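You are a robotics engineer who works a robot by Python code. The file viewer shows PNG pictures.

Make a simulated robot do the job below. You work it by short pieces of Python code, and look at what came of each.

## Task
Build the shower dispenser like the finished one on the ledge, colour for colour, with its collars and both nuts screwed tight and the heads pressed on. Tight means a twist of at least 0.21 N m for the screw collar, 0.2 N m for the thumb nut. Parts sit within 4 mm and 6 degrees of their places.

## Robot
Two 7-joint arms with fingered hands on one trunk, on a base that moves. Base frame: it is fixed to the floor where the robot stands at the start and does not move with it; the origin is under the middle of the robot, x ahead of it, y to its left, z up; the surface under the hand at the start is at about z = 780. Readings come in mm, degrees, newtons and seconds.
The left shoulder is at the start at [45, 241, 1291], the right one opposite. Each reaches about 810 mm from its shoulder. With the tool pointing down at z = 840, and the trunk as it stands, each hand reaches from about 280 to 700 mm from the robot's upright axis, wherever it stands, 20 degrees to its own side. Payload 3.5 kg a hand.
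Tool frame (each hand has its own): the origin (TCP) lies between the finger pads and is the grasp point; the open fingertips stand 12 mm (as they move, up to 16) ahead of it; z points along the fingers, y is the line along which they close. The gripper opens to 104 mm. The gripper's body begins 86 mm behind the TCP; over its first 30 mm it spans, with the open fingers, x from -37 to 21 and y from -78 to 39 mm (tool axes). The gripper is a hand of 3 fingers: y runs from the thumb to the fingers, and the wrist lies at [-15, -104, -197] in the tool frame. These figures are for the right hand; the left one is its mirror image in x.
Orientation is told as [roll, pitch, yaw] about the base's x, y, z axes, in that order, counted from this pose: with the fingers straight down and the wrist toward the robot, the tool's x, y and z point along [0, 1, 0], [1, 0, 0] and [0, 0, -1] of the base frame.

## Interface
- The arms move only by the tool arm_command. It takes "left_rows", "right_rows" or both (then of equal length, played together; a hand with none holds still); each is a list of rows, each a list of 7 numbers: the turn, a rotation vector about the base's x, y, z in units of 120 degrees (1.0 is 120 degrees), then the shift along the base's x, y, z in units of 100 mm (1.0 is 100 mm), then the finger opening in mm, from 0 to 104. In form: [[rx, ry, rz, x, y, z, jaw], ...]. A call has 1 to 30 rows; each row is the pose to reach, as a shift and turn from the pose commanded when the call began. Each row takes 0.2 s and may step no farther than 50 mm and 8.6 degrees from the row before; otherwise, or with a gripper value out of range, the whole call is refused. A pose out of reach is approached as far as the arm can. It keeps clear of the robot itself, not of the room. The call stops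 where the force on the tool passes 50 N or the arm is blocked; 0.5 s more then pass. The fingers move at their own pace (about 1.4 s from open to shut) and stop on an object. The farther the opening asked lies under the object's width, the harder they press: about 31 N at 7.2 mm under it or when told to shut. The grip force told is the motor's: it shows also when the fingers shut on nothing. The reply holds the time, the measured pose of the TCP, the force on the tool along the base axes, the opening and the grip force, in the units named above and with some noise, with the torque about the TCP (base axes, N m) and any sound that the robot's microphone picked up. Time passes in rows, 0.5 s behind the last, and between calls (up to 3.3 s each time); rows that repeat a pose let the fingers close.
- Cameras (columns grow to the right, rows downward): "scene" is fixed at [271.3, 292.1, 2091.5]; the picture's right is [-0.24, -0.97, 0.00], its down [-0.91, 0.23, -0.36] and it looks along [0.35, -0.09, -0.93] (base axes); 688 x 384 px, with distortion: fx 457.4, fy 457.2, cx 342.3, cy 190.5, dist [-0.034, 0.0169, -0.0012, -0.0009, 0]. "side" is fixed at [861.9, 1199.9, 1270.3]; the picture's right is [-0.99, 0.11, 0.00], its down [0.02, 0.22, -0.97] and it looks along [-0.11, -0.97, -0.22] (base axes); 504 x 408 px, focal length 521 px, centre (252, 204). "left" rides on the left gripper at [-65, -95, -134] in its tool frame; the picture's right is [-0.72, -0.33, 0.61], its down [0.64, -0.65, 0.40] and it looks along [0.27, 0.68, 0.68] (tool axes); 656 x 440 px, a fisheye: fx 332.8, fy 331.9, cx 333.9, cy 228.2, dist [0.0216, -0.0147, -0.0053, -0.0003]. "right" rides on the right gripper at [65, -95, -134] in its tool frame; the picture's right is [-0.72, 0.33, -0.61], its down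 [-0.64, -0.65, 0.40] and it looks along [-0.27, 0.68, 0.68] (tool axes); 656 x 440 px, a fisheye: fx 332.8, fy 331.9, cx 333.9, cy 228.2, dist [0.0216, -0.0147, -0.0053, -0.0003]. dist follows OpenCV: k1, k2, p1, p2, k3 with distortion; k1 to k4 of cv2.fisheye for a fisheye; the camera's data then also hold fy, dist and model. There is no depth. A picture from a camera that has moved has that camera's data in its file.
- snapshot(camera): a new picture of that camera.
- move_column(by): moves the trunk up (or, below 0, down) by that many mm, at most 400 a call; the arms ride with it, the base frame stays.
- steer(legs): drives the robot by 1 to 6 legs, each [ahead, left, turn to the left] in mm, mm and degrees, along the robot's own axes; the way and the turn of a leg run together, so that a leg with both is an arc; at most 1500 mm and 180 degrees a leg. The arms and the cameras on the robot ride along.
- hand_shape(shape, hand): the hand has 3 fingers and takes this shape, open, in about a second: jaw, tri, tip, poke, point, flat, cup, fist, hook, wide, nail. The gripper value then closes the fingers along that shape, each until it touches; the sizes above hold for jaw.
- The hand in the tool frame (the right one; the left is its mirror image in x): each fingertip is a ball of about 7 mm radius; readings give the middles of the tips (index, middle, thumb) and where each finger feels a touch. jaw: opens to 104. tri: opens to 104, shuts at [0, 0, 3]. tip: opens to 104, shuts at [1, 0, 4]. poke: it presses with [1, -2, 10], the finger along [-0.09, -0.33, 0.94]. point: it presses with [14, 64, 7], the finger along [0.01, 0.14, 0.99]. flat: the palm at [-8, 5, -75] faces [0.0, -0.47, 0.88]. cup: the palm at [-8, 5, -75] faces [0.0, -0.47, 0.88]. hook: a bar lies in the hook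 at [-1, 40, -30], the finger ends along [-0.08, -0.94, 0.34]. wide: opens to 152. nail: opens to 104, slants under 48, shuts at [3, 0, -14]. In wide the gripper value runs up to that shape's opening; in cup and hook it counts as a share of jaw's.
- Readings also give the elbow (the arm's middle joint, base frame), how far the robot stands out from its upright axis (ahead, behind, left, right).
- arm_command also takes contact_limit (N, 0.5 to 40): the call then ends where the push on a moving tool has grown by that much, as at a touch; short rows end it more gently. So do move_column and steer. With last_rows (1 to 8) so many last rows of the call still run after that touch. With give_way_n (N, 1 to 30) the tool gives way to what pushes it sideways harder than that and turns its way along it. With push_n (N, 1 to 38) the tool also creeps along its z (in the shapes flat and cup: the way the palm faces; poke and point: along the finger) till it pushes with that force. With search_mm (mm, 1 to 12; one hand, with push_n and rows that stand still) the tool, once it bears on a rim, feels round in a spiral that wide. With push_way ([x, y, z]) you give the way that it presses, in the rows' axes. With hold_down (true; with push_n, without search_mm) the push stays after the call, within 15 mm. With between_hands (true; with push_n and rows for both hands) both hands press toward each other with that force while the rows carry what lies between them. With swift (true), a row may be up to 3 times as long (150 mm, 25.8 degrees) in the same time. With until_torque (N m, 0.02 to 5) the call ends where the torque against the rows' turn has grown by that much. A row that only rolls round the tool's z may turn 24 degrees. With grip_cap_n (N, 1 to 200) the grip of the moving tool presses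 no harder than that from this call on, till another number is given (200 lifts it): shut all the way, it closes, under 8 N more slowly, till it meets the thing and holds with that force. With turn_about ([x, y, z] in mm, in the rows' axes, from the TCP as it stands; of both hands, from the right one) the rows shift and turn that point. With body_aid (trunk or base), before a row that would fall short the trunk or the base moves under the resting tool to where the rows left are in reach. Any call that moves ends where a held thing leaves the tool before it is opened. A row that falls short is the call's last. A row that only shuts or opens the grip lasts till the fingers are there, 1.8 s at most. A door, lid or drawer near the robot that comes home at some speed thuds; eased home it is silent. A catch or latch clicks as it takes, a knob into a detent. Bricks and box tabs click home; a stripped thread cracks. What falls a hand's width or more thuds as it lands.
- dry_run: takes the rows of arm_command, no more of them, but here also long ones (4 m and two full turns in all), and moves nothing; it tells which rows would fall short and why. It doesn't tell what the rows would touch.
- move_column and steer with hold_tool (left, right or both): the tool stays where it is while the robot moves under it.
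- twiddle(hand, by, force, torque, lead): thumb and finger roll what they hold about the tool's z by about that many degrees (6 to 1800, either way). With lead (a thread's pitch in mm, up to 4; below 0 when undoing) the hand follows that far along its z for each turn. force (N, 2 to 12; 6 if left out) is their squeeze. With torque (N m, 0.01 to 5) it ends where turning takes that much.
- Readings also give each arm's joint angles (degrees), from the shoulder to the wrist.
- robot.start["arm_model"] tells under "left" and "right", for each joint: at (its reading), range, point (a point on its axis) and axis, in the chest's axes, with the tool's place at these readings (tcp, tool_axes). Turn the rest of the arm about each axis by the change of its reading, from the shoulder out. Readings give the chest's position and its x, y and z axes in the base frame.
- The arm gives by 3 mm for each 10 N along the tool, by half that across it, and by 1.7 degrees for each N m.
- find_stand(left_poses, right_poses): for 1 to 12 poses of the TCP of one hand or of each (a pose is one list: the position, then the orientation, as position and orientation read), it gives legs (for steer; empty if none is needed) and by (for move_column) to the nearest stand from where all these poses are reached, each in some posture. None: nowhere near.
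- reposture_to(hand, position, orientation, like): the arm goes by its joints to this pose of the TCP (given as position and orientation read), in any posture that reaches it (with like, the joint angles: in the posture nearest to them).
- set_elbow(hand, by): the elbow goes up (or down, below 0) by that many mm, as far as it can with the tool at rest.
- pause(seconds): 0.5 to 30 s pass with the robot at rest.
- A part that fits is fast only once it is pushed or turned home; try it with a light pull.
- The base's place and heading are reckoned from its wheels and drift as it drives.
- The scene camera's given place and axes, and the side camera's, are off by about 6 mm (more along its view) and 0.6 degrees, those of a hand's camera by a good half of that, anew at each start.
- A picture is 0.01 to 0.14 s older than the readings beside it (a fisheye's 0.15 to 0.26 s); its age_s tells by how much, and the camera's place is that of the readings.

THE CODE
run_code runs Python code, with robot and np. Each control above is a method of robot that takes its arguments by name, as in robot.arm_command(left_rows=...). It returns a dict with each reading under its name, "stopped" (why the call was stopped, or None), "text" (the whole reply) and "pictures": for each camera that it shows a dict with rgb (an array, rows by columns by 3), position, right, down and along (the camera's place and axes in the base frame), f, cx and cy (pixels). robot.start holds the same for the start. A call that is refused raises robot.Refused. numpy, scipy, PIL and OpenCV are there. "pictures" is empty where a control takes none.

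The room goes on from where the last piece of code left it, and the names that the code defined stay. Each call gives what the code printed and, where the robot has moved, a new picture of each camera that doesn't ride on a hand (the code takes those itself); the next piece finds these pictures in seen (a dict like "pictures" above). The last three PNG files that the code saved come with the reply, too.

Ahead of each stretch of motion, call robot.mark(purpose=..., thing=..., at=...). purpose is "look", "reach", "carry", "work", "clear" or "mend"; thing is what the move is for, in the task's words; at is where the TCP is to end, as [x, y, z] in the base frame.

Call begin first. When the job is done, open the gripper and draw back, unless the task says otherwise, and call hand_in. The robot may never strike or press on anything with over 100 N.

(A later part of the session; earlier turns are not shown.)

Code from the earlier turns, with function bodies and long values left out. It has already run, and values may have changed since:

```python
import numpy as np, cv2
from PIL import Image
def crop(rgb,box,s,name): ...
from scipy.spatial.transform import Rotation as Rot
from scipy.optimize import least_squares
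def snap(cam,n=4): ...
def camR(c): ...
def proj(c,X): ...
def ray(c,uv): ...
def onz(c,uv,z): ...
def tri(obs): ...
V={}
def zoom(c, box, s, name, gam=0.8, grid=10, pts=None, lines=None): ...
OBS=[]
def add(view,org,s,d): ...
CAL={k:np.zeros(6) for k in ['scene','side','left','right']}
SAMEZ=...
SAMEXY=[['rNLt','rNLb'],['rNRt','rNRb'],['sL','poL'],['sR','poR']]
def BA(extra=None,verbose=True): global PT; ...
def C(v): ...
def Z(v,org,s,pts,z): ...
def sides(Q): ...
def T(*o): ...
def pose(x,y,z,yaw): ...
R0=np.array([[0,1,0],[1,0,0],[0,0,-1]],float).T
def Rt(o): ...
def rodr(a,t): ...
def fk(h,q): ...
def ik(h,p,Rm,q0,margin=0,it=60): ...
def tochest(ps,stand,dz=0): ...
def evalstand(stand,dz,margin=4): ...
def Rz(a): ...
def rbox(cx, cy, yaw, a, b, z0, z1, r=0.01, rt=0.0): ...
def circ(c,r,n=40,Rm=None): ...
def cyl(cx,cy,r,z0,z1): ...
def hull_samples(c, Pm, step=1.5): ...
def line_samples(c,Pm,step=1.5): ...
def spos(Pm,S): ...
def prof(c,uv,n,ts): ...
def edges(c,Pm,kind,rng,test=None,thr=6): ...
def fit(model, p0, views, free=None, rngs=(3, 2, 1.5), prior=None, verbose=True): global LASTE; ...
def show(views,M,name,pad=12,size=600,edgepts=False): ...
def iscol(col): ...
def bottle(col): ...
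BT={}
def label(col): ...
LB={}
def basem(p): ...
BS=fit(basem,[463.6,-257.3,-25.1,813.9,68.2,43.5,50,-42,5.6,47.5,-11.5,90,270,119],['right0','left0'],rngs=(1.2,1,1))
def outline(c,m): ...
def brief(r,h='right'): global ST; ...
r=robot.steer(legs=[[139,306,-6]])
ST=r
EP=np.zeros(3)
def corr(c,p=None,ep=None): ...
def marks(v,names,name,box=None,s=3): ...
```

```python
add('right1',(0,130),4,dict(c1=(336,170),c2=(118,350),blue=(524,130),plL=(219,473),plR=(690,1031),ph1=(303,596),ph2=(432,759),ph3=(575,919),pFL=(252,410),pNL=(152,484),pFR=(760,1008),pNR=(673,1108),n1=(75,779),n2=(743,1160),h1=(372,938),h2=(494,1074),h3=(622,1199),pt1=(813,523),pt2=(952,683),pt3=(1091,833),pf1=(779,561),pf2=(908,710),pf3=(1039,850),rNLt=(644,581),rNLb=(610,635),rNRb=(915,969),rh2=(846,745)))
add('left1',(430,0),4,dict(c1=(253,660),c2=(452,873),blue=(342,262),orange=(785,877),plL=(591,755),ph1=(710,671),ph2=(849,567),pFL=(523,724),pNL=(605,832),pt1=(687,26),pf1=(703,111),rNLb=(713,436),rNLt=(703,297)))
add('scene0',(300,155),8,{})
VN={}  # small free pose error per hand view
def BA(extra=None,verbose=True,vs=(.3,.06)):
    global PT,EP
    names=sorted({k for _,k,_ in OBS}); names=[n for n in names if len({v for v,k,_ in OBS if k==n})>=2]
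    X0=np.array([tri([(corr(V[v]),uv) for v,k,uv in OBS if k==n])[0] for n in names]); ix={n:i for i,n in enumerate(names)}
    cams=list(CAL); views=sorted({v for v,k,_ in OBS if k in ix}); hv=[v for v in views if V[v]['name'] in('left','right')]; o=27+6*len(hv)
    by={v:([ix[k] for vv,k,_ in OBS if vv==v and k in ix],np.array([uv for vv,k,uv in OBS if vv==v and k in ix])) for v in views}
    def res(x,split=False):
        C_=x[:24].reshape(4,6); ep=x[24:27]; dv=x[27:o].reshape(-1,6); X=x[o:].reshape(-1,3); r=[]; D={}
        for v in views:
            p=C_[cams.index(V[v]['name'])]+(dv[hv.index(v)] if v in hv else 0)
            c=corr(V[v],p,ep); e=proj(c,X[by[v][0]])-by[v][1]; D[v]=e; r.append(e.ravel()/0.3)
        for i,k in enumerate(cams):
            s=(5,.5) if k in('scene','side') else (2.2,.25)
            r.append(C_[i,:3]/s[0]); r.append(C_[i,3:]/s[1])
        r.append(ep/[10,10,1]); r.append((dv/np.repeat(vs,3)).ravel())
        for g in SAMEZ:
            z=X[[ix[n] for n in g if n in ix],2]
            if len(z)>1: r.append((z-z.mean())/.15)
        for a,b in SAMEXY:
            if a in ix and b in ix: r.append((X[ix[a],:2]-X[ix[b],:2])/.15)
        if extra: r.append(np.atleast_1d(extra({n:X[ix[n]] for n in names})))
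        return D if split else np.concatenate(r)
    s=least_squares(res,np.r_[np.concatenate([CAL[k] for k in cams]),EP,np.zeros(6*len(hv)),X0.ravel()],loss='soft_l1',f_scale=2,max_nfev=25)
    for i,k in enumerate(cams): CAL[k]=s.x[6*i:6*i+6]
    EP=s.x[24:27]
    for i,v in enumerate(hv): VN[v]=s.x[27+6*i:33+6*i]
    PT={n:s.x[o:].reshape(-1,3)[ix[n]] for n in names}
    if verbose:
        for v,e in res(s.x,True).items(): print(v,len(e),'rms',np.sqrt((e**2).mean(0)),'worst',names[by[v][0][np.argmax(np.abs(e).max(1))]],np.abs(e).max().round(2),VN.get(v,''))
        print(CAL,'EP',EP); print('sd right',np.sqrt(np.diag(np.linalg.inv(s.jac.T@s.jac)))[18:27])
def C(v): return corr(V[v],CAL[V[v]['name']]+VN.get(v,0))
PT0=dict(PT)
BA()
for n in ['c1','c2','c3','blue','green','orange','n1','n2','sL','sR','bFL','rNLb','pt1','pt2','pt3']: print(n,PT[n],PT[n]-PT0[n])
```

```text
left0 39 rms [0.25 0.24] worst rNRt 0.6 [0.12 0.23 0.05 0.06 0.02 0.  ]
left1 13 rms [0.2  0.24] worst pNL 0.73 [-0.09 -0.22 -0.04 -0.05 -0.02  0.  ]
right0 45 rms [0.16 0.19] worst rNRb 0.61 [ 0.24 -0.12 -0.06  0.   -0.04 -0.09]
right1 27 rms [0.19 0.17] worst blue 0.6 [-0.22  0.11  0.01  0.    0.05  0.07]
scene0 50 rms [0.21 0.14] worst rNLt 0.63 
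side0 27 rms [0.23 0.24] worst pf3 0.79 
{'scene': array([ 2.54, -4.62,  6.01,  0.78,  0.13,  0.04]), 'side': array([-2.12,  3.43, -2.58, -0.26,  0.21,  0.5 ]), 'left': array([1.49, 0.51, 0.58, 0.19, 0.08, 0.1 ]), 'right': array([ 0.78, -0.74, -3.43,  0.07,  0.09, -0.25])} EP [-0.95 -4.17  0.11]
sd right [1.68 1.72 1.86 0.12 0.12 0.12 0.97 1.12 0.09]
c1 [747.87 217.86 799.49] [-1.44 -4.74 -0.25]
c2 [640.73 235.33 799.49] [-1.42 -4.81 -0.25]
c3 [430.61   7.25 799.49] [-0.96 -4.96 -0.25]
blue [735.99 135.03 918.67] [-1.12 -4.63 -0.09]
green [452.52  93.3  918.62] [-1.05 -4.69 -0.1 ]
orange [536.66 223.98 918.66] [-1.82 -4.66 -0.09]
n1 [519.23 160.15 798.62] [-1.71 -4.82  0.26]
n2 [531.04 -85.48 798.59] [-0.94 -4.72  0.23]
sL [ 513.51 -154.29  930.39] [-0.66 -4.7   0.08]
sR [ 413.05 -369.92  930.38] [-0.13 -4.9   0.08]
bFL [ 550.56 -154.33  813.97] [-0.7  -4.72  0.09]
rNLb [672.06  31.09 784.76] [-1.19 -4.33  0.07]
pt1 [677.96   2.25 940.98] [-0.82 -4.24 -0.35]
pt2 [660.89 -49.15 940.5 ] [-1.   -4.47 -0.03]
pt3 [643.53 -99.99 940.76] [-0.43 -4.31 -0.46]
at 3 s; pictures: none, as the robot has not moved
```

```python
# nominal camera mount in the tool frame
_M=np.array([[0.3265,-0.7188,0.6137],[-0.6527,-0.641,-0.4037],[0.6836,-0.2687,-0.6786]]); u_,s_,vt_=np.linalg.svd(_M); MR=(u_@vt_)@R0; MP=np.array([65,-95,-134.])
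def toolof(c):
    Rm=camR(c).T@MR; return c['position']-Rm@MP, Rm
def eul(Rm): return Rot.from_matrix(Rm@R0.T).as_euler('xyz',degrees=True)
def here():
    return toolof(robot.snapshot(camera='right')['pictures']['right'])
JAW=104.
def path(wps,v=38,w=7.0,acc=14,blend=35,start=None,hold=0):
    # wps: list of (pos,R,jaw); corners rounded; returns rows
    p0,Rs=start if start is not None else here()
    K=[np.r_[p0,0,0,0,JAW]]+[np.r_[p,np.degrees(Rot.from_matrix(Rm@Rs.T).as_rotvec()),j] for p,Rm,j in wps]
    def dist(a,b): return max(np.linalg.norm(a[:3]-b[:3]),np.linalg.norm(a[3:6]-b[3:6])*v/w,1e-6)
    Q=[K[0]]
    for i in range(1,len(K)-1):
        b_=blend[i-1] if np.ndim(blend) else blend
        d0,d1=dist(K[i-1],K[i]),dist(K[i],K[i+1]); a=K[i]+(K[i-1]-K[i])*min(b_/d0,.5 if i>1 else .8); b=K[i]+(K[i+1]-K[i])*min(b_/d1,.5 if i<len(K)-2 else .8)
        Q+=[(1-t)**2*a+2*t*(1-t)*K[i]+t*t*b for t in np.linspace(0,1,9)]
    Q=np.array(Q+[K[-1]]); s=np.r_[0,np.cumsum([dist(a,b) for a,b in zip(Q[:-1],Q[1:])])]; Ltot=s[-1]
    n=1
    while True:
        st=np.minimum(np.minimum((np.arange(n)+.6)*acc,(np.arange(n)[::-1]+.5)*acc),v)
        if st.sum()>=Ltot: break
        n+=1
    ss=np.cumsum(st)*Ltot/st.sum(); X=np.stack([np.interp(ss,s,Q[:,k]) for k in range(7)],1)
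    rows=[[*(x[3:6]/120),*((x[:3]-p0)/100),float(np.clip(x[6],0,104))] for x in X]
    return [[float(a) for a in r] for r in rows+[rows[-1]]*hold]
def cmd(rows,**kw):
    global JAW
    r=robot.arm_command(right_rows=rows,**kw); JAW=rows[-1][6]; brief(r)
    extra=[l for l in r['text'].split('\n') if not any(l.startswith(k) for k in ['time','left_','right_position','right_orientation','right_force:','right_moment:','right_finger_gap','right_gripper_force','right_shape','trunk travel','robot x','stands out','chest axes','right_elbow'])]
    print('   '+' | '.join(extra)); return r
def go(wps,check=True,pk={},**kw):
    rows=path(wps,**pk)
    if check:
        t=robot.dry_run(right_rows=rows)['text']
        if 'short' in t and 'no row' not in t.lower() and 'none' not in t.lower():
            print('DRY:',t); 
            if check!='warn': return None
    r=cmd(rows,**kw); p,Rm=here(); print('   at',p,eul(Rm),'err',p-wps[-1][0],len(rows),'rows'); return r
def Y(a): return Rt([0,0,a])
for col in LB: LB[col][:2]+=[-1.4,-4.7]
for col in BT: BT[col][:2]=PT[col][:2]
BS[:2]+=[-.4,-4.8]; BS[2]+=.1
for col,vs in [('orange',['scene1','side0','left0','right0','right1']),('green',['scene0','side0','left0','right0','right1']),('blue',['scene0','side0','right0','left1'])]:
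    LB[col]=fit(label(col),LB[col],vs,rngs=(2,1.5,1.5),prior=lambda q:[(q[3]-3.5)*2,(q[4]-44.5)*.5,(q[2]+18.5)*.5,q[6]*.3])
p,Rm=here(); print(p,eul(Rm))
rows=path([(np.r_[LB['orange'][:2],960],Y(-18.6),36),(np.r_[LB['orange'][:2],875],Y(-18.6),30)])
print(len(rows)); print(robot.dry_run(right_rows=rows)['text'])
```

```text
fit [553.79 135.   -18.66   3.58  43.81 831.97   0.32] n 78 med 0.1 sd [0.28 0.2  0.41 0.23 0.4  0.46 0.78]
fit [573.71 196.6  -19.21   5.19  42.98 831.43  -0.12] n 70 med 0.16 sd [0.22 0.44 0.38 0.24 0.94 0.64 0.54]
fit [595.37 257.81 -18.54   3.47  44.22 831.56   0.07] n 67 med 0.11 sd [0.29 0.28 0.37 0.2  0.39 0.89 1.2 ]
[ 615.46  -46.31 1115.77] [ 0.08 -0.1  -6.12]
12
every row is in reach
right fingertips at the last pose, as now bent (base frame): [[611.0, 122.0, 872.0], [607.0, 105.0, 871.0], [499.0, 153.0, 873.0]]
at 3 s; pictures: scene, side
```

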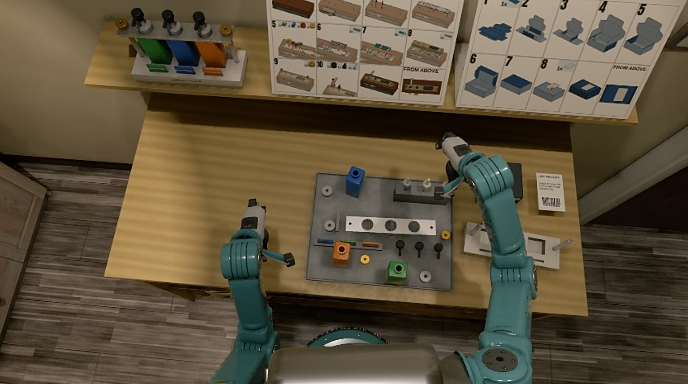

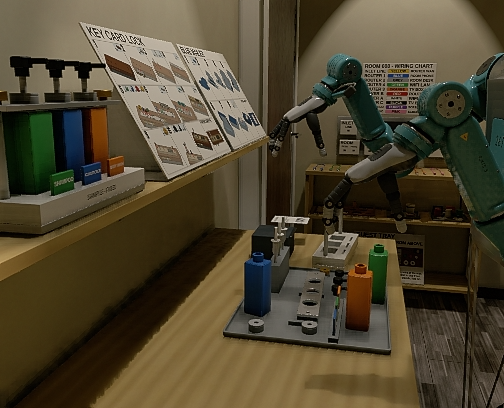

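```python
def go(wps,check=True,pk={},**kw):
    rows=path(wps,**pk)
    if check:
        t=robot.dry_run(right_rows=rows)['text']
        if 'every row is in reach' not in t:
            print('DRY:',t)
            if check!='warn': return None
    r=cmd(rows,**kw); p,Rm=here(); print('   at',p,eul(Rm),'err',p-wps[-1][0],len(rows),'rows'); return r
def mk(purpose,thing,at): robot.mark(purpose=purpose,thing=thing,at=[round(float(a),1) for a in at])
mk('reach','orange label',np.r_[LB['orange'][:2],824])
go([(np.r_[LB['orange'][:2],960],Y(-18.6),36),(np.r_[LB['orange'][:2],865],Y(-18.6),26)])
V['r2']=snap('right',5); V['l2']=snap('left',5)
marks('r2',list(PT),'a.png',(0,0,656,440),2.2)
```

```text
t 5.3 stop None | pos [554.2, 136.9, 865.8] ori [-0.2, 0.0, -18.6] F [0.6, -0.1, 0.4] M [0.0, 0.02, -0.01] gap 24.6 grip 0.0
   right_fingertips: [[5.3, 20.0, 4.0], [-11.2, 20.1, 4.0], [-0.3, -21.1, 3.1]] | right_joint angles: [19.0, 19.3, -48.8, 111.3, -8.8, -89.2, 62.1] | right joints allow a turn about the tool's z of: [50.0, -240.0] | chest position: [177.1, 289.9, 1292.8]
   at [552.67 135.64 865.28] [ -0.1   -0.1  -18.65] err [-1.12  0.64  0.28] 12 rows
at 5 s; pictures: scene, side, a.png
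```

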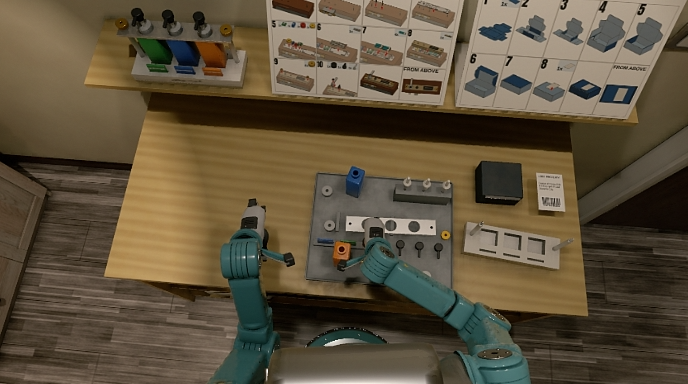

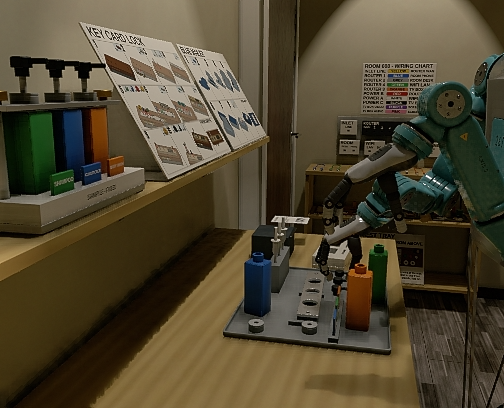

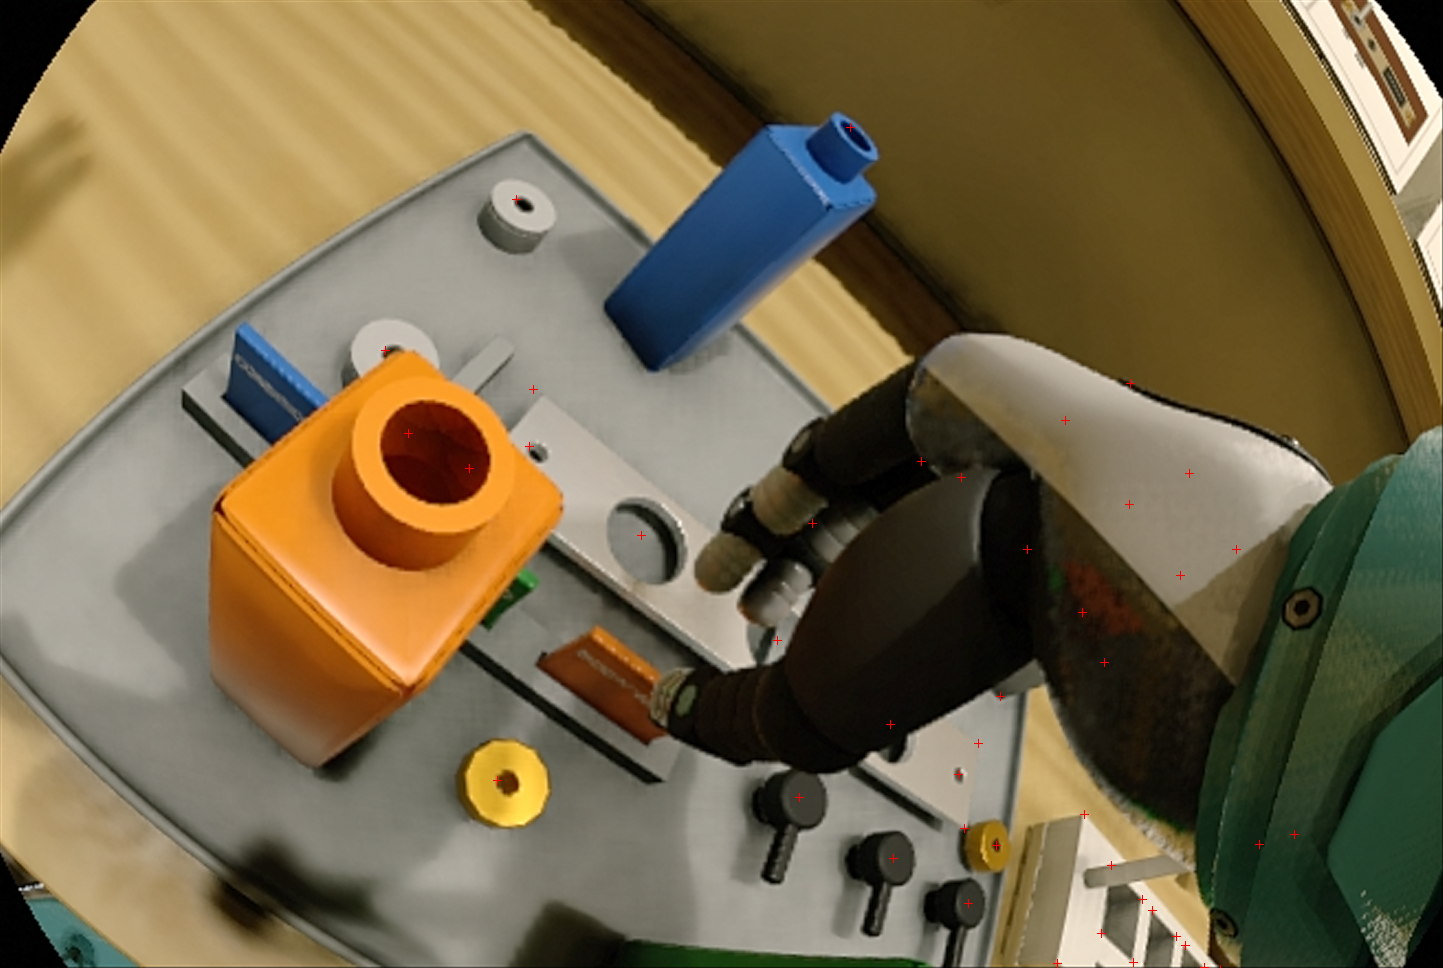

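```python
zoom(V['r2'],(140,40,420,290),5,'a.png')
zoom(V['r2'],(195,270,555,440),4,'b.png')
zoom(V['l2'],(430,0,656,300),4,'c.png')
print(V['l2']['position'],V['left1']['position'])
```

```text
[ 488.9  346.2 1183.2] [ 488.8  346.2 1183.2]
at 5 s; pictures: a.png, b.png, c.png
```

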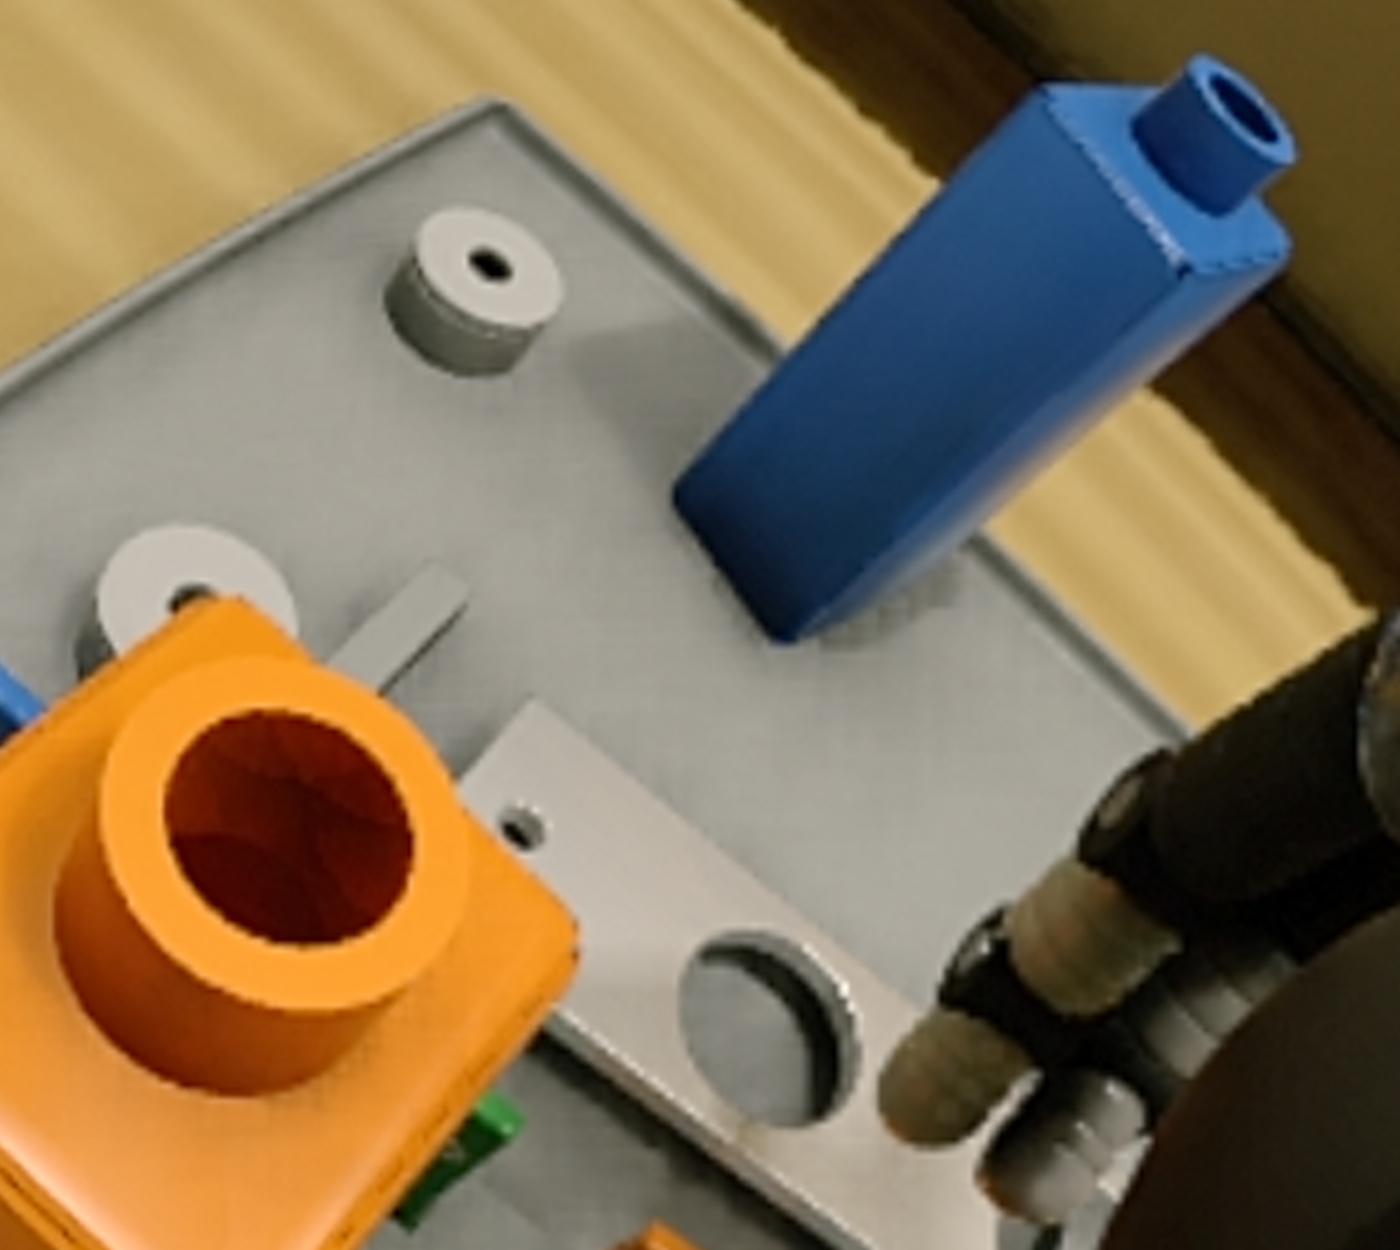

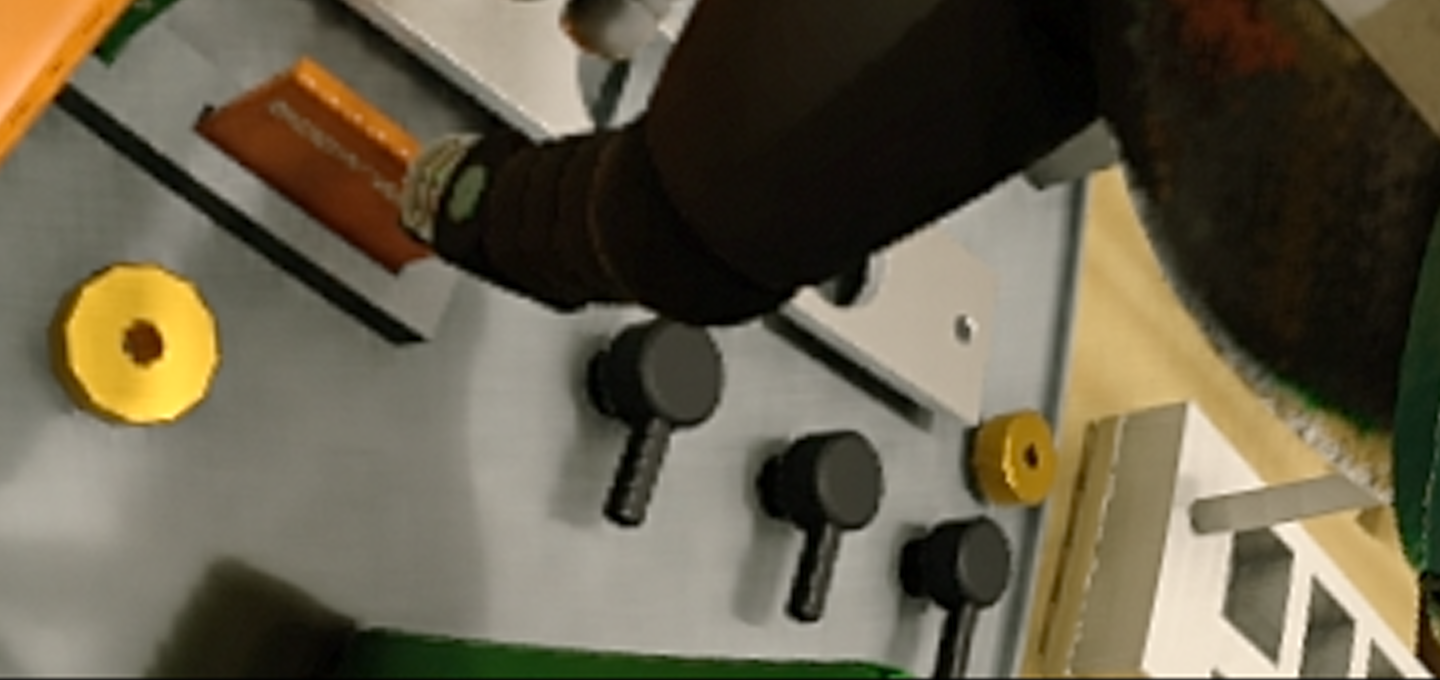

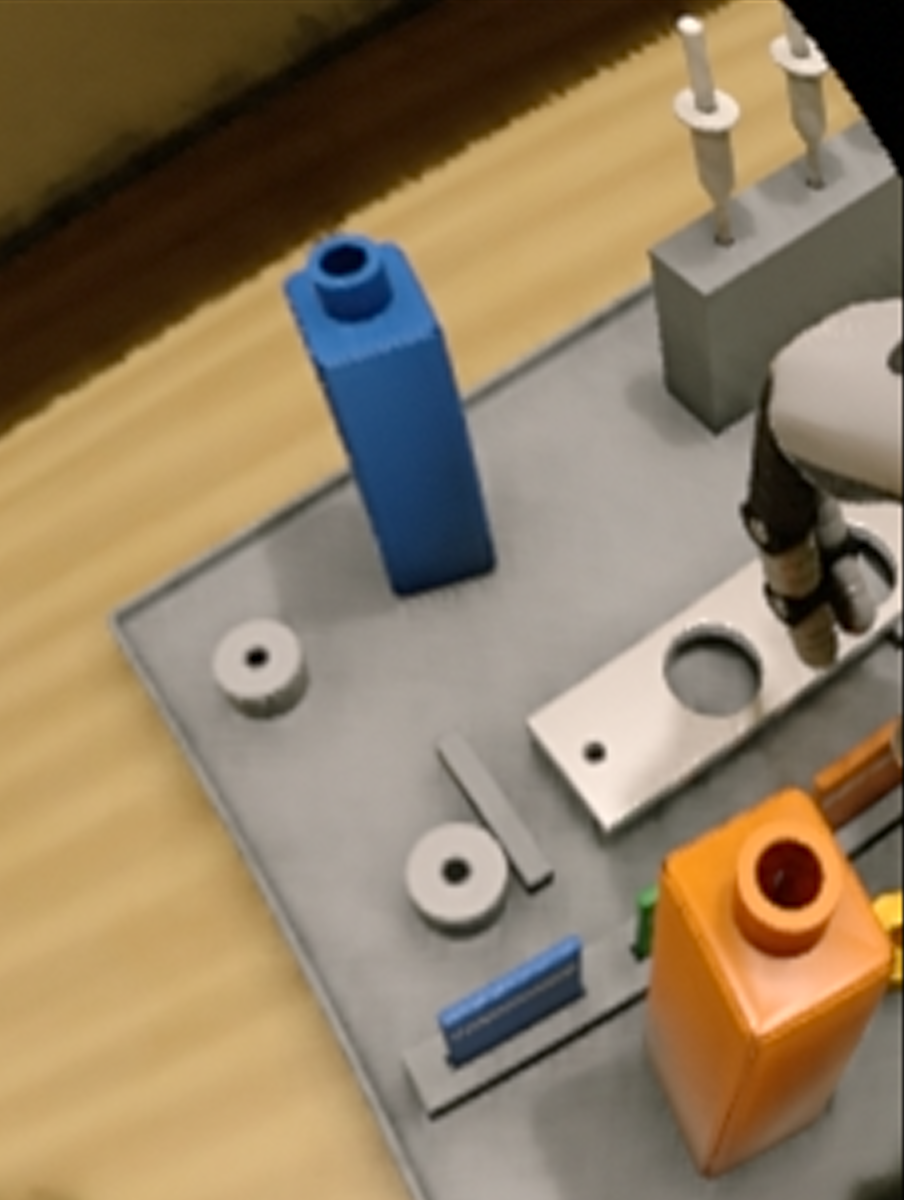

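```python
V['r2b']=snap('right',5); V['l2b']=snap('left',5)
def shift(a,b,box):
    x0,y0,x1,y1=box; g=lambda c:c['rgb'][y0:y1,x0:x1].mean(2).astype(np.float32)
    w=np.eye(2,3,dtype=np.float32); _,w=cv2.findTransformECC(g(a),g(b),w,cv2.MOTION_TRANSLATION,(3,100,1e-5),None,3); return w[:,2]
print(shift(V['r2'],V['r2b'],(150,160,260,260)),shift(V['r2'],V['r2b'],(200,60,400,160)),shift(V['l2'],V['l2b'],(470,50,580,280)),shift(V['left1'],V['l2b'],(470,50,580,280)))
for k in ['r2','r2b','left1','l2','l2b']: print(k,V[k]['position'],np.array(V[k]['along'])*1000,V[k]['age_s'])
print(robot.snapshot(camera='right')['text'])
```

```text
[-0.  0.] [-0. -0.] [-0. -0.] [ 0.92 -0.49]
r2 [483.3 227.9 999. ] [ 562.5 -474.7 -676.9] 0.215
r2b [483.3 227.9 999. ] [ 562.5 -474.7 -676.9] 0.215
left1 [ 488.8  346.2 1183.2] [ 708.4  195.1 -678.4] 0.24
l2 [ 488.9  346.2 1183.2] [ 708.5  195.3 -678.2] 0.235
l2b [ 488.9  346.2 1183.2] [ 708.5  195.3 -678.2] 0.235
taken
at 5 s; pictures: none, as the robot has not moved
```

```python
r=robot.pause(seconds=0.5); brief(r)
V['r2b']=snap('right',5); V['l2b']=snap('left',5)
print(shift(V['r2'],V['r2b'],(150,160,260,260)),shift(V['r2'],V['r2b'],(200,60,400,160)),shift(V['l2'],V['l2b'],(470,50,580,280)))
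for k in ['r2','r2b','l2','l2b']: print(k,V[k]['position'],np.array(V[k]['along'])*1000,V[k]['age_s'])
```

```text
t 5.8 stop None | pos [554.1, 137.0, 866.0] ori [-0.2, 0.1, -18.6] F [-0.2, -0.1, -0.5] M [-0.02, 0.0, -0.01] gap 25.4 grip 0.0
[ 1.6  -2.09] [ 0.78 -0.59] [-0.08 -0.09]
r2 [483.3 227.9 999. ] [ 562.5 -474.7 -676.9] 0.215
r2b [483.3 227.9 999.2] [ 562.4 -474.2 -677.3] 0.227
l2 [ 488.9  346.2 1183.2] [ 708.5  195.3 -678.2] 0.235
l2b [ 488.9  346.2 1183.2] [ 708.4  195.3 -678.3] 0.214
at 6 s; pictures: scene, side
```

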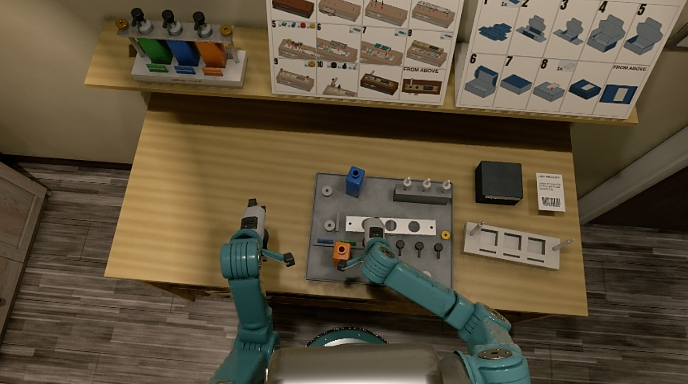

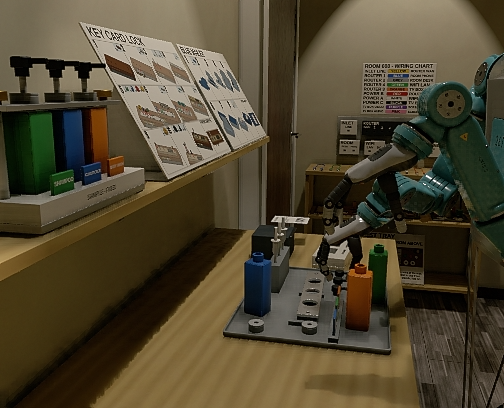

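```python
def circ_obs(v,name,rads,uv0=None,rngs=(2.5,1.5,1.2),store=True,z=None):
    c=C(v); z=PT[name][2] if z is None else z
    X0=PT[name] if uv0 is None else onz(c,uv0,z)[0]
    m=lambda p:[(circ([p[0],p[1],z],r),'line',None) for r in p[2:]]
    p=fit(m,[X0[0],X0[1],*rads],[c],rngs=rngs,verbose=False,prior=lambda q:(q[2:]-np.array(rads))*1.5)
    uv=proj(c,[p[0],p[1],z])[0]; n=sum(len(e[2][0]) for e in LASTE)
    print(v,name,'uv',uv,'d',uv-proj(c,X0)[0],'r',p[2:],'n',n,'off',p[:2]-PT[name][:2] if name in PT else p[:2])
    if store:
        OBS[:]=[o for o in OBS if not(o[0]==v and o[1]==name)]+[(v,name,uv)]
    return p
sh=np.array([.8,-.7])
for n,rd,uv in [('c1',[4.3],(140+490/5,40+264/5)),('blue',[7.5],(140+1243/5,40+111/5)),('orange',[7.5],(140+290/5+.8,40+826/5-1.4)),('plL',[4],(140+522/5,40+829/5)),('ph1',[16.5],(140+770/5,40+1028/5)),('n1',[3.2],(195+143/4,270+343/4)),('n2',[3.2],(195+1031/4,270+457/4))]:
    circ_obs('r2b',n,rd,np.array(uv)+sh)
zoom(V['r2b'],(195,270,555,440),4,'b.png')
OBS[:]=[(('l2b',k,uv+[.85,-.58]) if v=='left1' else (v,k,uv)) for v,k,uv in OBS]
```

```text
r2b c1 uv [238.8   92.33] d [0.   0.23] r [4.38] n 15 off [ 0.58 -4.34]
r2b blue uv [389.92  60.9 ] d [ 0.52 -0.6 ] r [7.37] n 26 off [-0.51 -4.06]
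r2b orange uv [200.12 202.47] d [ 0.52 -0.63] r [7.93] n 102 off [ 0.47 -4.65]
r2b plL uv [245.32 204.41] d [ 0.12 -0.69] r [3.94] n 19 off [ 0.52 -4.16]
r2b ph1 uv [295.25 245.03] d [0.45 0.13] r [17.1] n 75 off [-0.07 -3.55]
r2b n1 uv [231.87 355.41] d [0.32 0.36] r [3.57] n 22 off [ 0.36 -3.87]
r2b n2 uv [454.   384.07] d [0.45 0.52] r [3.03] n 9 off [ 0.18 -2.4 ]
at 6 s; pictures: b.png
```

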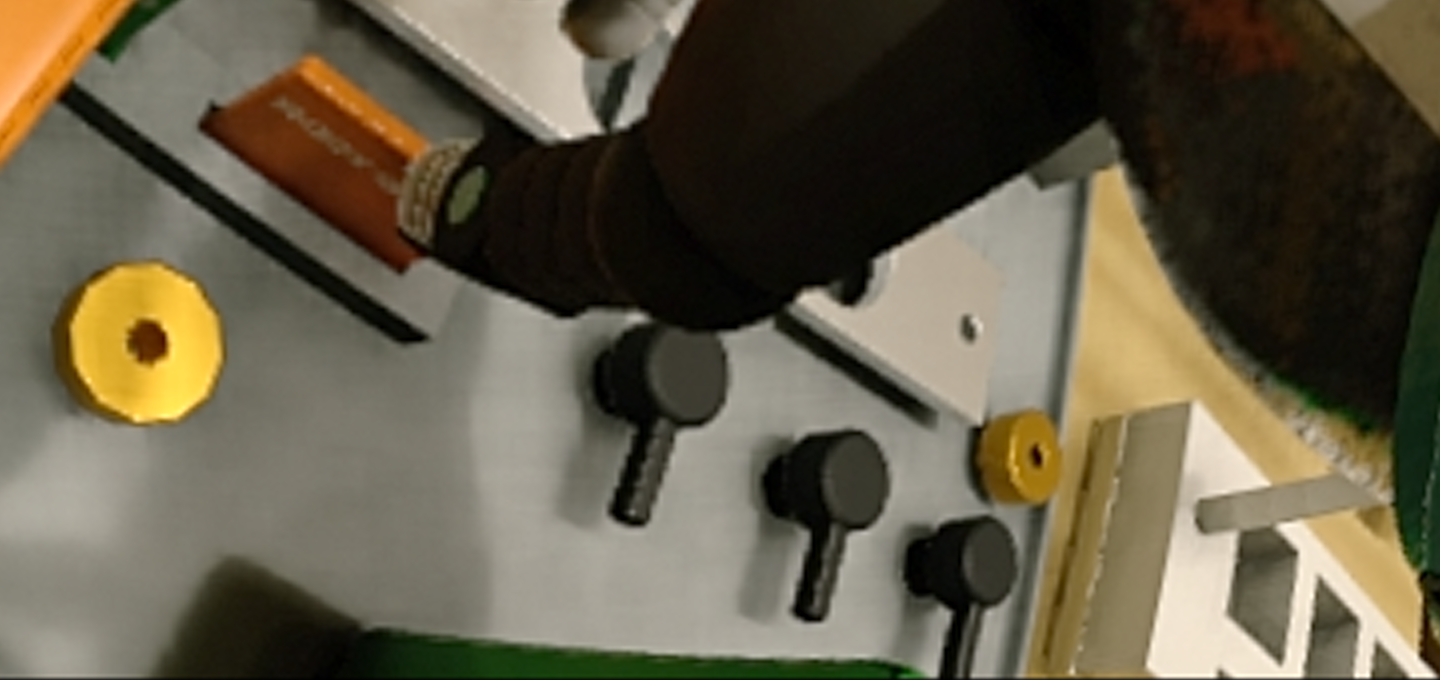

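```python
add('r2b',(195,270),4,dict(h1=(686,376),h2=(854,479),h3=(987,561),plR=(971,327),bFL=(1192,401),pNR=(983,424),p1FL=(1244,526),p1NL=(1229,617),p1FR=(1298,549),p1NR=(1286,660)))
BA(vs=(1.5,.15))
for n in ['c1','c2','c3','blue','green','orange','n1','n2','sL','sR','bFL','rNLb']: print(n,PT[n],PT[n]-PT0[n])
for v in ['right0','right1','r2b','left0','l2b']: print(v,C(v)['position']-corr(V[v],CAL[V[v]['name']])['position'],C(v)['position']-V[v]['position'])
```

```text
l2b 13 rms [0.15 0.23] worst pNL 0.71 [ 0.09 -1.13 -0.09  0.06 -0.01 -0.04]
left0 39 rms [0.22 0.28] worst pNR 0.69 [0.63 1.09 0.07 0.02 0.05 0.06]
r2b 17 rms [0.31 1.98] worst p1FL 8.0 [-1.6  -0.82 -1.36  0.01 -0.05 -0.01]
right0 45 rms [0.16 0.23] worst h1 0.68 [ 0.72 -0.37 -0.35  0.03  0.02 -0.12]
right1 27 rms [0.17 0.18] worst blue 0.43 [ 0.69  0.93  0.19 -0.01  0.03  0.06]
scene0 50 rms [0.21 0.15] worst rNLt 0.64 
side0 27 rms [0.23 0.24] worst pf3 0.8 
{'scene': array([ 2.06, -4.1 ,  6.96,  0.78,  0.08,  0.04]), 'side': array([-1.38,  3.37, -0.89, -0.28,  0.2 ,  0.48]), 'left': array([ 1.61, -0.06, -0.05,  0.23,  0.1 ,  0.07]), 'right': array([-0.08, -0.57, -4.1 ,  0.07, -0.01, -0.19])} EP [-0.75 -5.34  0.12]
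sd right [1.68 1.76 2.06 0.13 0.12 0.14 1.7  1.78 0.14]
c1 [747.08 216.18 800.14] [-2.24 -6.42  0.39]
c2 [640.04 233.75 800.1 ] [-2.1  -6.39  0.36]
c3 [430.17   5.88 800.12] [-1.4  -6.33  0.38]
blue [735.17 133.61 919.08] [-1.93 -6.04  0.32]
green [451.93  91.77 919.01] [-1.64 -6.22  0.29]
orange [536.25 222.28 919.03] [-2.23 -6.36  0.28]
n1 [518.86 158.78 798.79] [-2.09 -6.2   0.43]
n2 [530.58 -86.69 798.79] [-1.41 -5.93  0.43]
sL [ 512.92 -155.28  930.93] [-1.25 -5.69  0.62]
sR [ 412.58 -370.75  930.93] [-0.6  -5.72  0.62]
bFL [ 549.87 -155.22  814.62] [-1.39 -5.61  0.74]
rNLb [671.25  29.78 785.49] [-1.99 -5.64  0.8 ]
right0 [ 0.23 -0.19  0.83] [-2.51 -4.33  3.79]
right1 [-0.37 -1.11 -0.08] [-2.65  0.67  2.88]
r2b [-0.22  2.23  0.27] [-2.06  4.47  3.23]
left0 [-0.87  0.26 -0.88] [-2.32 -6.76 -1.81]
l2b [ 0.56 -0.87  0.47] [-0.08 -2.02 -0.47]
at 6 s; pictures: none, as the robot has not moved
```

```python
OBS[:]=[o for o in OBS if not(o[0]=='r2b' and o[1] in('p1FL','p1NL','p1FR','p1NR'))]
BA(vs=(1.5,.15))
def ball(c,X,r):
    d=X-c['position']; d/=np.linalg.norm(d); a=np.cross(d,[0,0,1.]);a/=np.linalg.norm(a); return circ(X,r,Rm=np.c_[a,np.cross(d,a),d])
def truetool(v):
    # tool pose in the adjusted world for a right-hand view
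    c=C(v); p=CAL['right']; Rn=Rot.from_rotvec(np.radians(p[3:6])).as_matrix().T@camR(c)
    Rm=Rn.T@MR; return c['position']-Rn.T@p[:3]-Rm@MP, Rm
p,Rm=truetool('r2b'); print(p,eul(Rm),toolof(V['r2b'])[0],ST['right_position'])
tips=np.array(ST['right_fingertips'])@Rm.T+p
zoom(C('r2b'),(270,220,400,350),8,'a.png',lines=[ball(C('r2b'),X,7) for X in tips],pts=tips)
zoom(C('l2b'),(600,120,656,200),12,'b.png',lines=[ball(C('l2b'),X,7) for X in tips],pts=tips)
V['s2']=snap('side',6)
zoom(C('s2'),(305,235,365,295),15,'c.png',lines=[ball(C('s2'),X,7) for X in tips],pts=tips)
```

```text
l2b 13 rms [0.15 0.23] worst pNL 0.72 [ 0.05 -1.16 -0.06  0.06 -0.03 -0.04]
left0 39 rms [0.23 0.27] worst pNR 0.81 [0.7  1.15 0.06 0.02 0.06 0.06]
r2b 13 rms [0.15 0.26] worst h1 0.78 [-1.58 -0.77 -1.41  0.03 -0.05  0.02]
right0 45 rms [0.16 0.2 ] worst h1 0.62 [ 0.76 -0.41 -0.35  0.02  0.02 -0.14]
right1 27 rms [0.18 0.18] worst blue 0.43 [ 0.67  0.94  0.22 -0.02  0.02  0.05]
scene0 50 rms [0.21 0.14] worst rNLt 0.64 
side0 27 rms [0.23 0.24] worst pf3 0.8 
{'scene': array([ 1.84, -4.44,  6.97,  0.8 ,  0.07,  0.04]), 'side': array([-1.26,  3.29, -0.89, -0.27,  0.2 ,  0.49]), 'left': array([ 1.69, -0.03, -0.  ,  0.23,  0.09,  0.06]), 'right': array([-0.03, -0.56, -4.18,  0.1 , -0.  , -0.17])} EP [-0.84 -5.45  0.11]
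sd right [1.68 1.76 2.07 0.13 0.12 0.14 1.71 1.79 0.14]
[552.31 137.8  865.77] [ -0.12  -0.08 -18.67] [552.65 135.74 865.4 ] [554.1, 137.0, 866.0]
at 6 s; pictures: a.png, b.png, c.png
```

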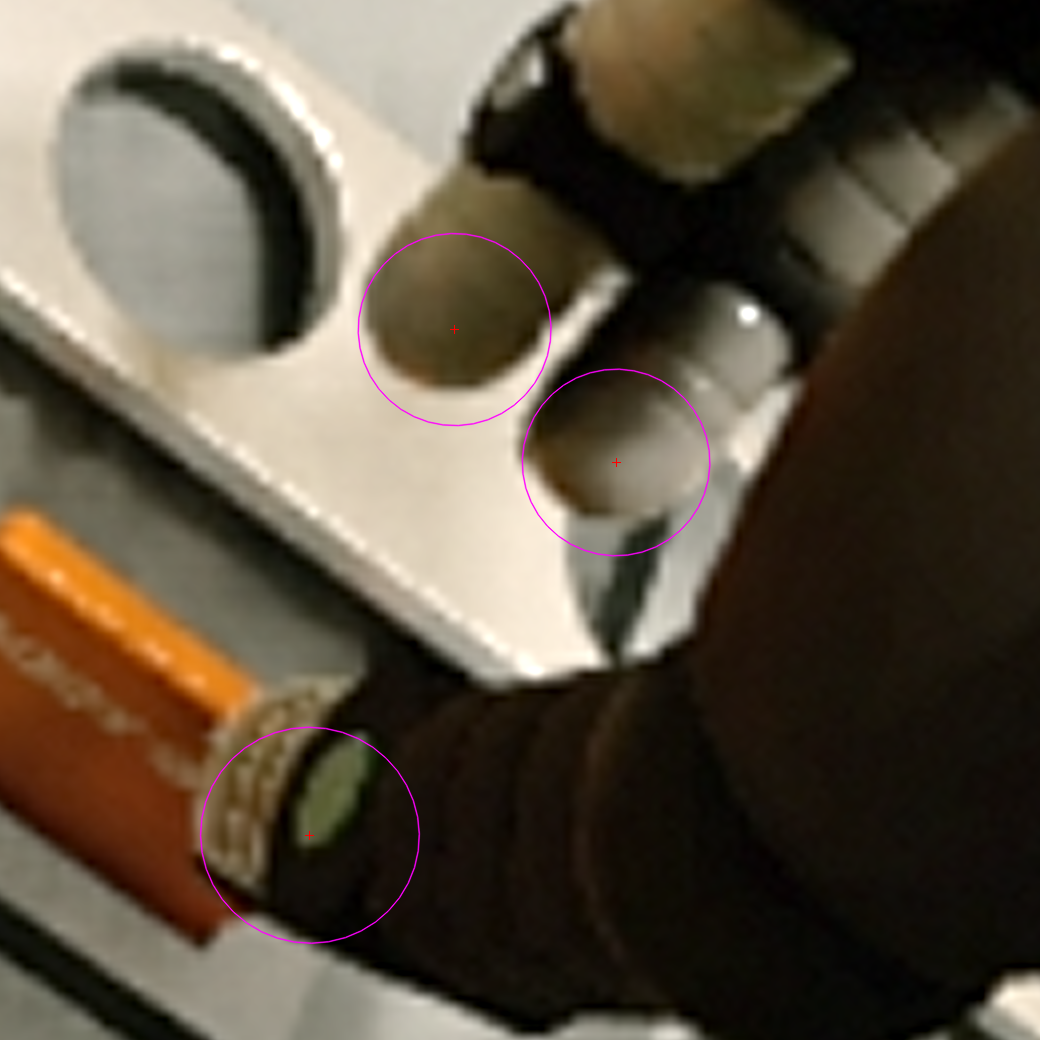

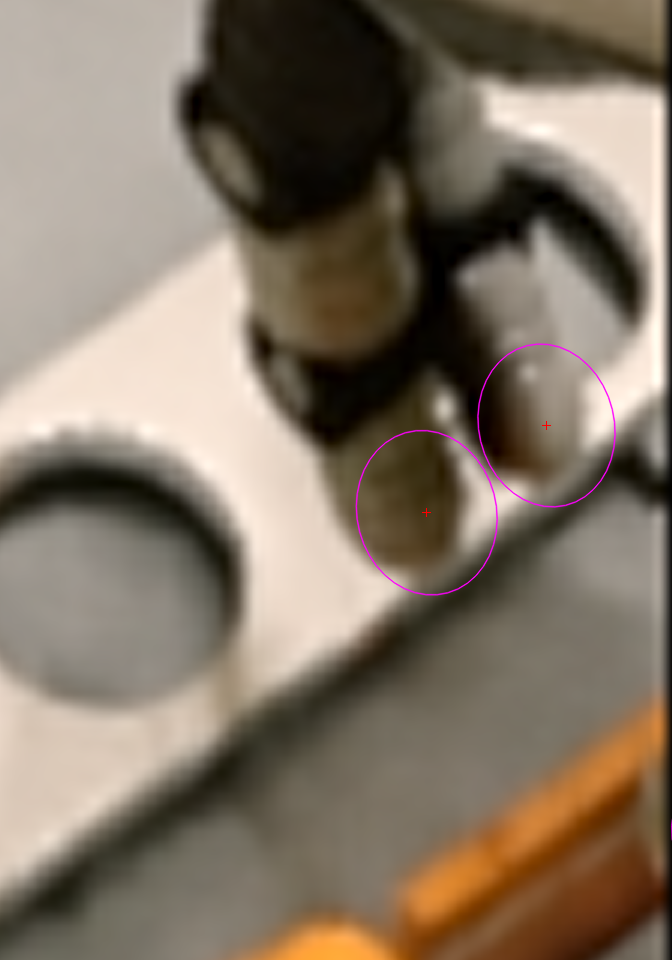

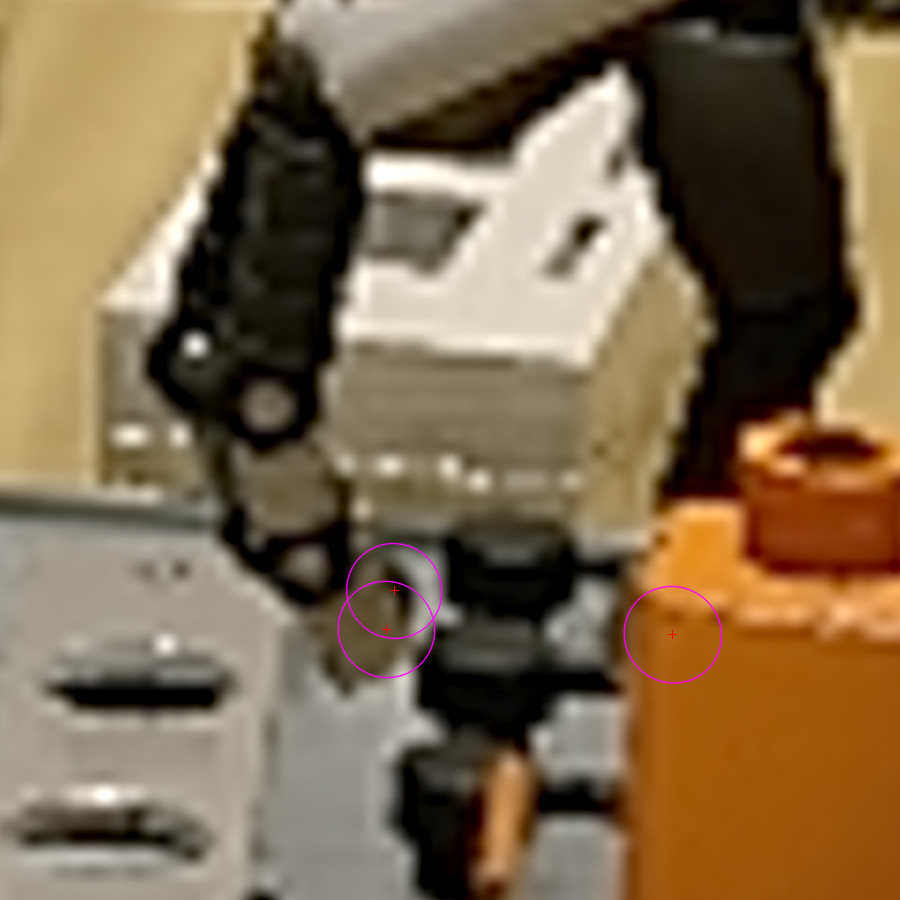

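```python
Xi=T(('r2b',(270,220),8,(448,304)),('l2b',(600,120),12,(402,505)))
Xm=T(('r2b',(270,220),8,(608,436)),('l2b',(600,120),12,(525,412)))
print((Xi-p)@Rm,(Xm-p)@Rm,ST['right_fingertips'])
for col,vs in [('orange',['scene1','side0','left0','right0','right1','r2b'])]:
    q=LB[col].copy(); q[:2]+=[-.6,-1.5]
    LB[col]=fit(label(col),q,vs,rngs=(3,2,1.5,1.5),prior=lambda q:[(q[3]-3.5)*2,(q[4]-44.5)*.5,(q[2]+18.5)*.5,q[6]*.3])
    show(['r2b','left0'],label(col)(LB[col]),'a.png')
for v in ['right0','right1','r2b']: print(v,truetool(v)[0],toolof(V[v])[0])
```

```text
[575.63 136.33 860.42] [array([-0.1, -0. ]), array([ 0. , -0.1])]
[570.51 120.26 860.46] [array([0.4, 0.1]), array([-0.1,  0.2])]
[ 6.08 22.56  5.37] [-10.78  22.85   5.36] [[5.3, 20.0, 4.0], [-11.2, 20.1, 4.0], [-0.3, -21.1, 3.1]]
fit [552.97 133.42 -18.58   3.57  43.88 832.03   0.4 ] n 126 med 0.13 sd [0.2  0.13 0.27 0.21 0.25 0.35 0.61]
right0 [ 494.76 -293.71 1116.02] [ 494.87 -288.05 1115.26]
right1 [ 615.12  -47.36 1115.63] [ 615.46  -46.31 1115.77]
r2b [552.31 137.8  865.77] [552.65 135.74 865.4 ]
at 6 s; pictures: a.png
```

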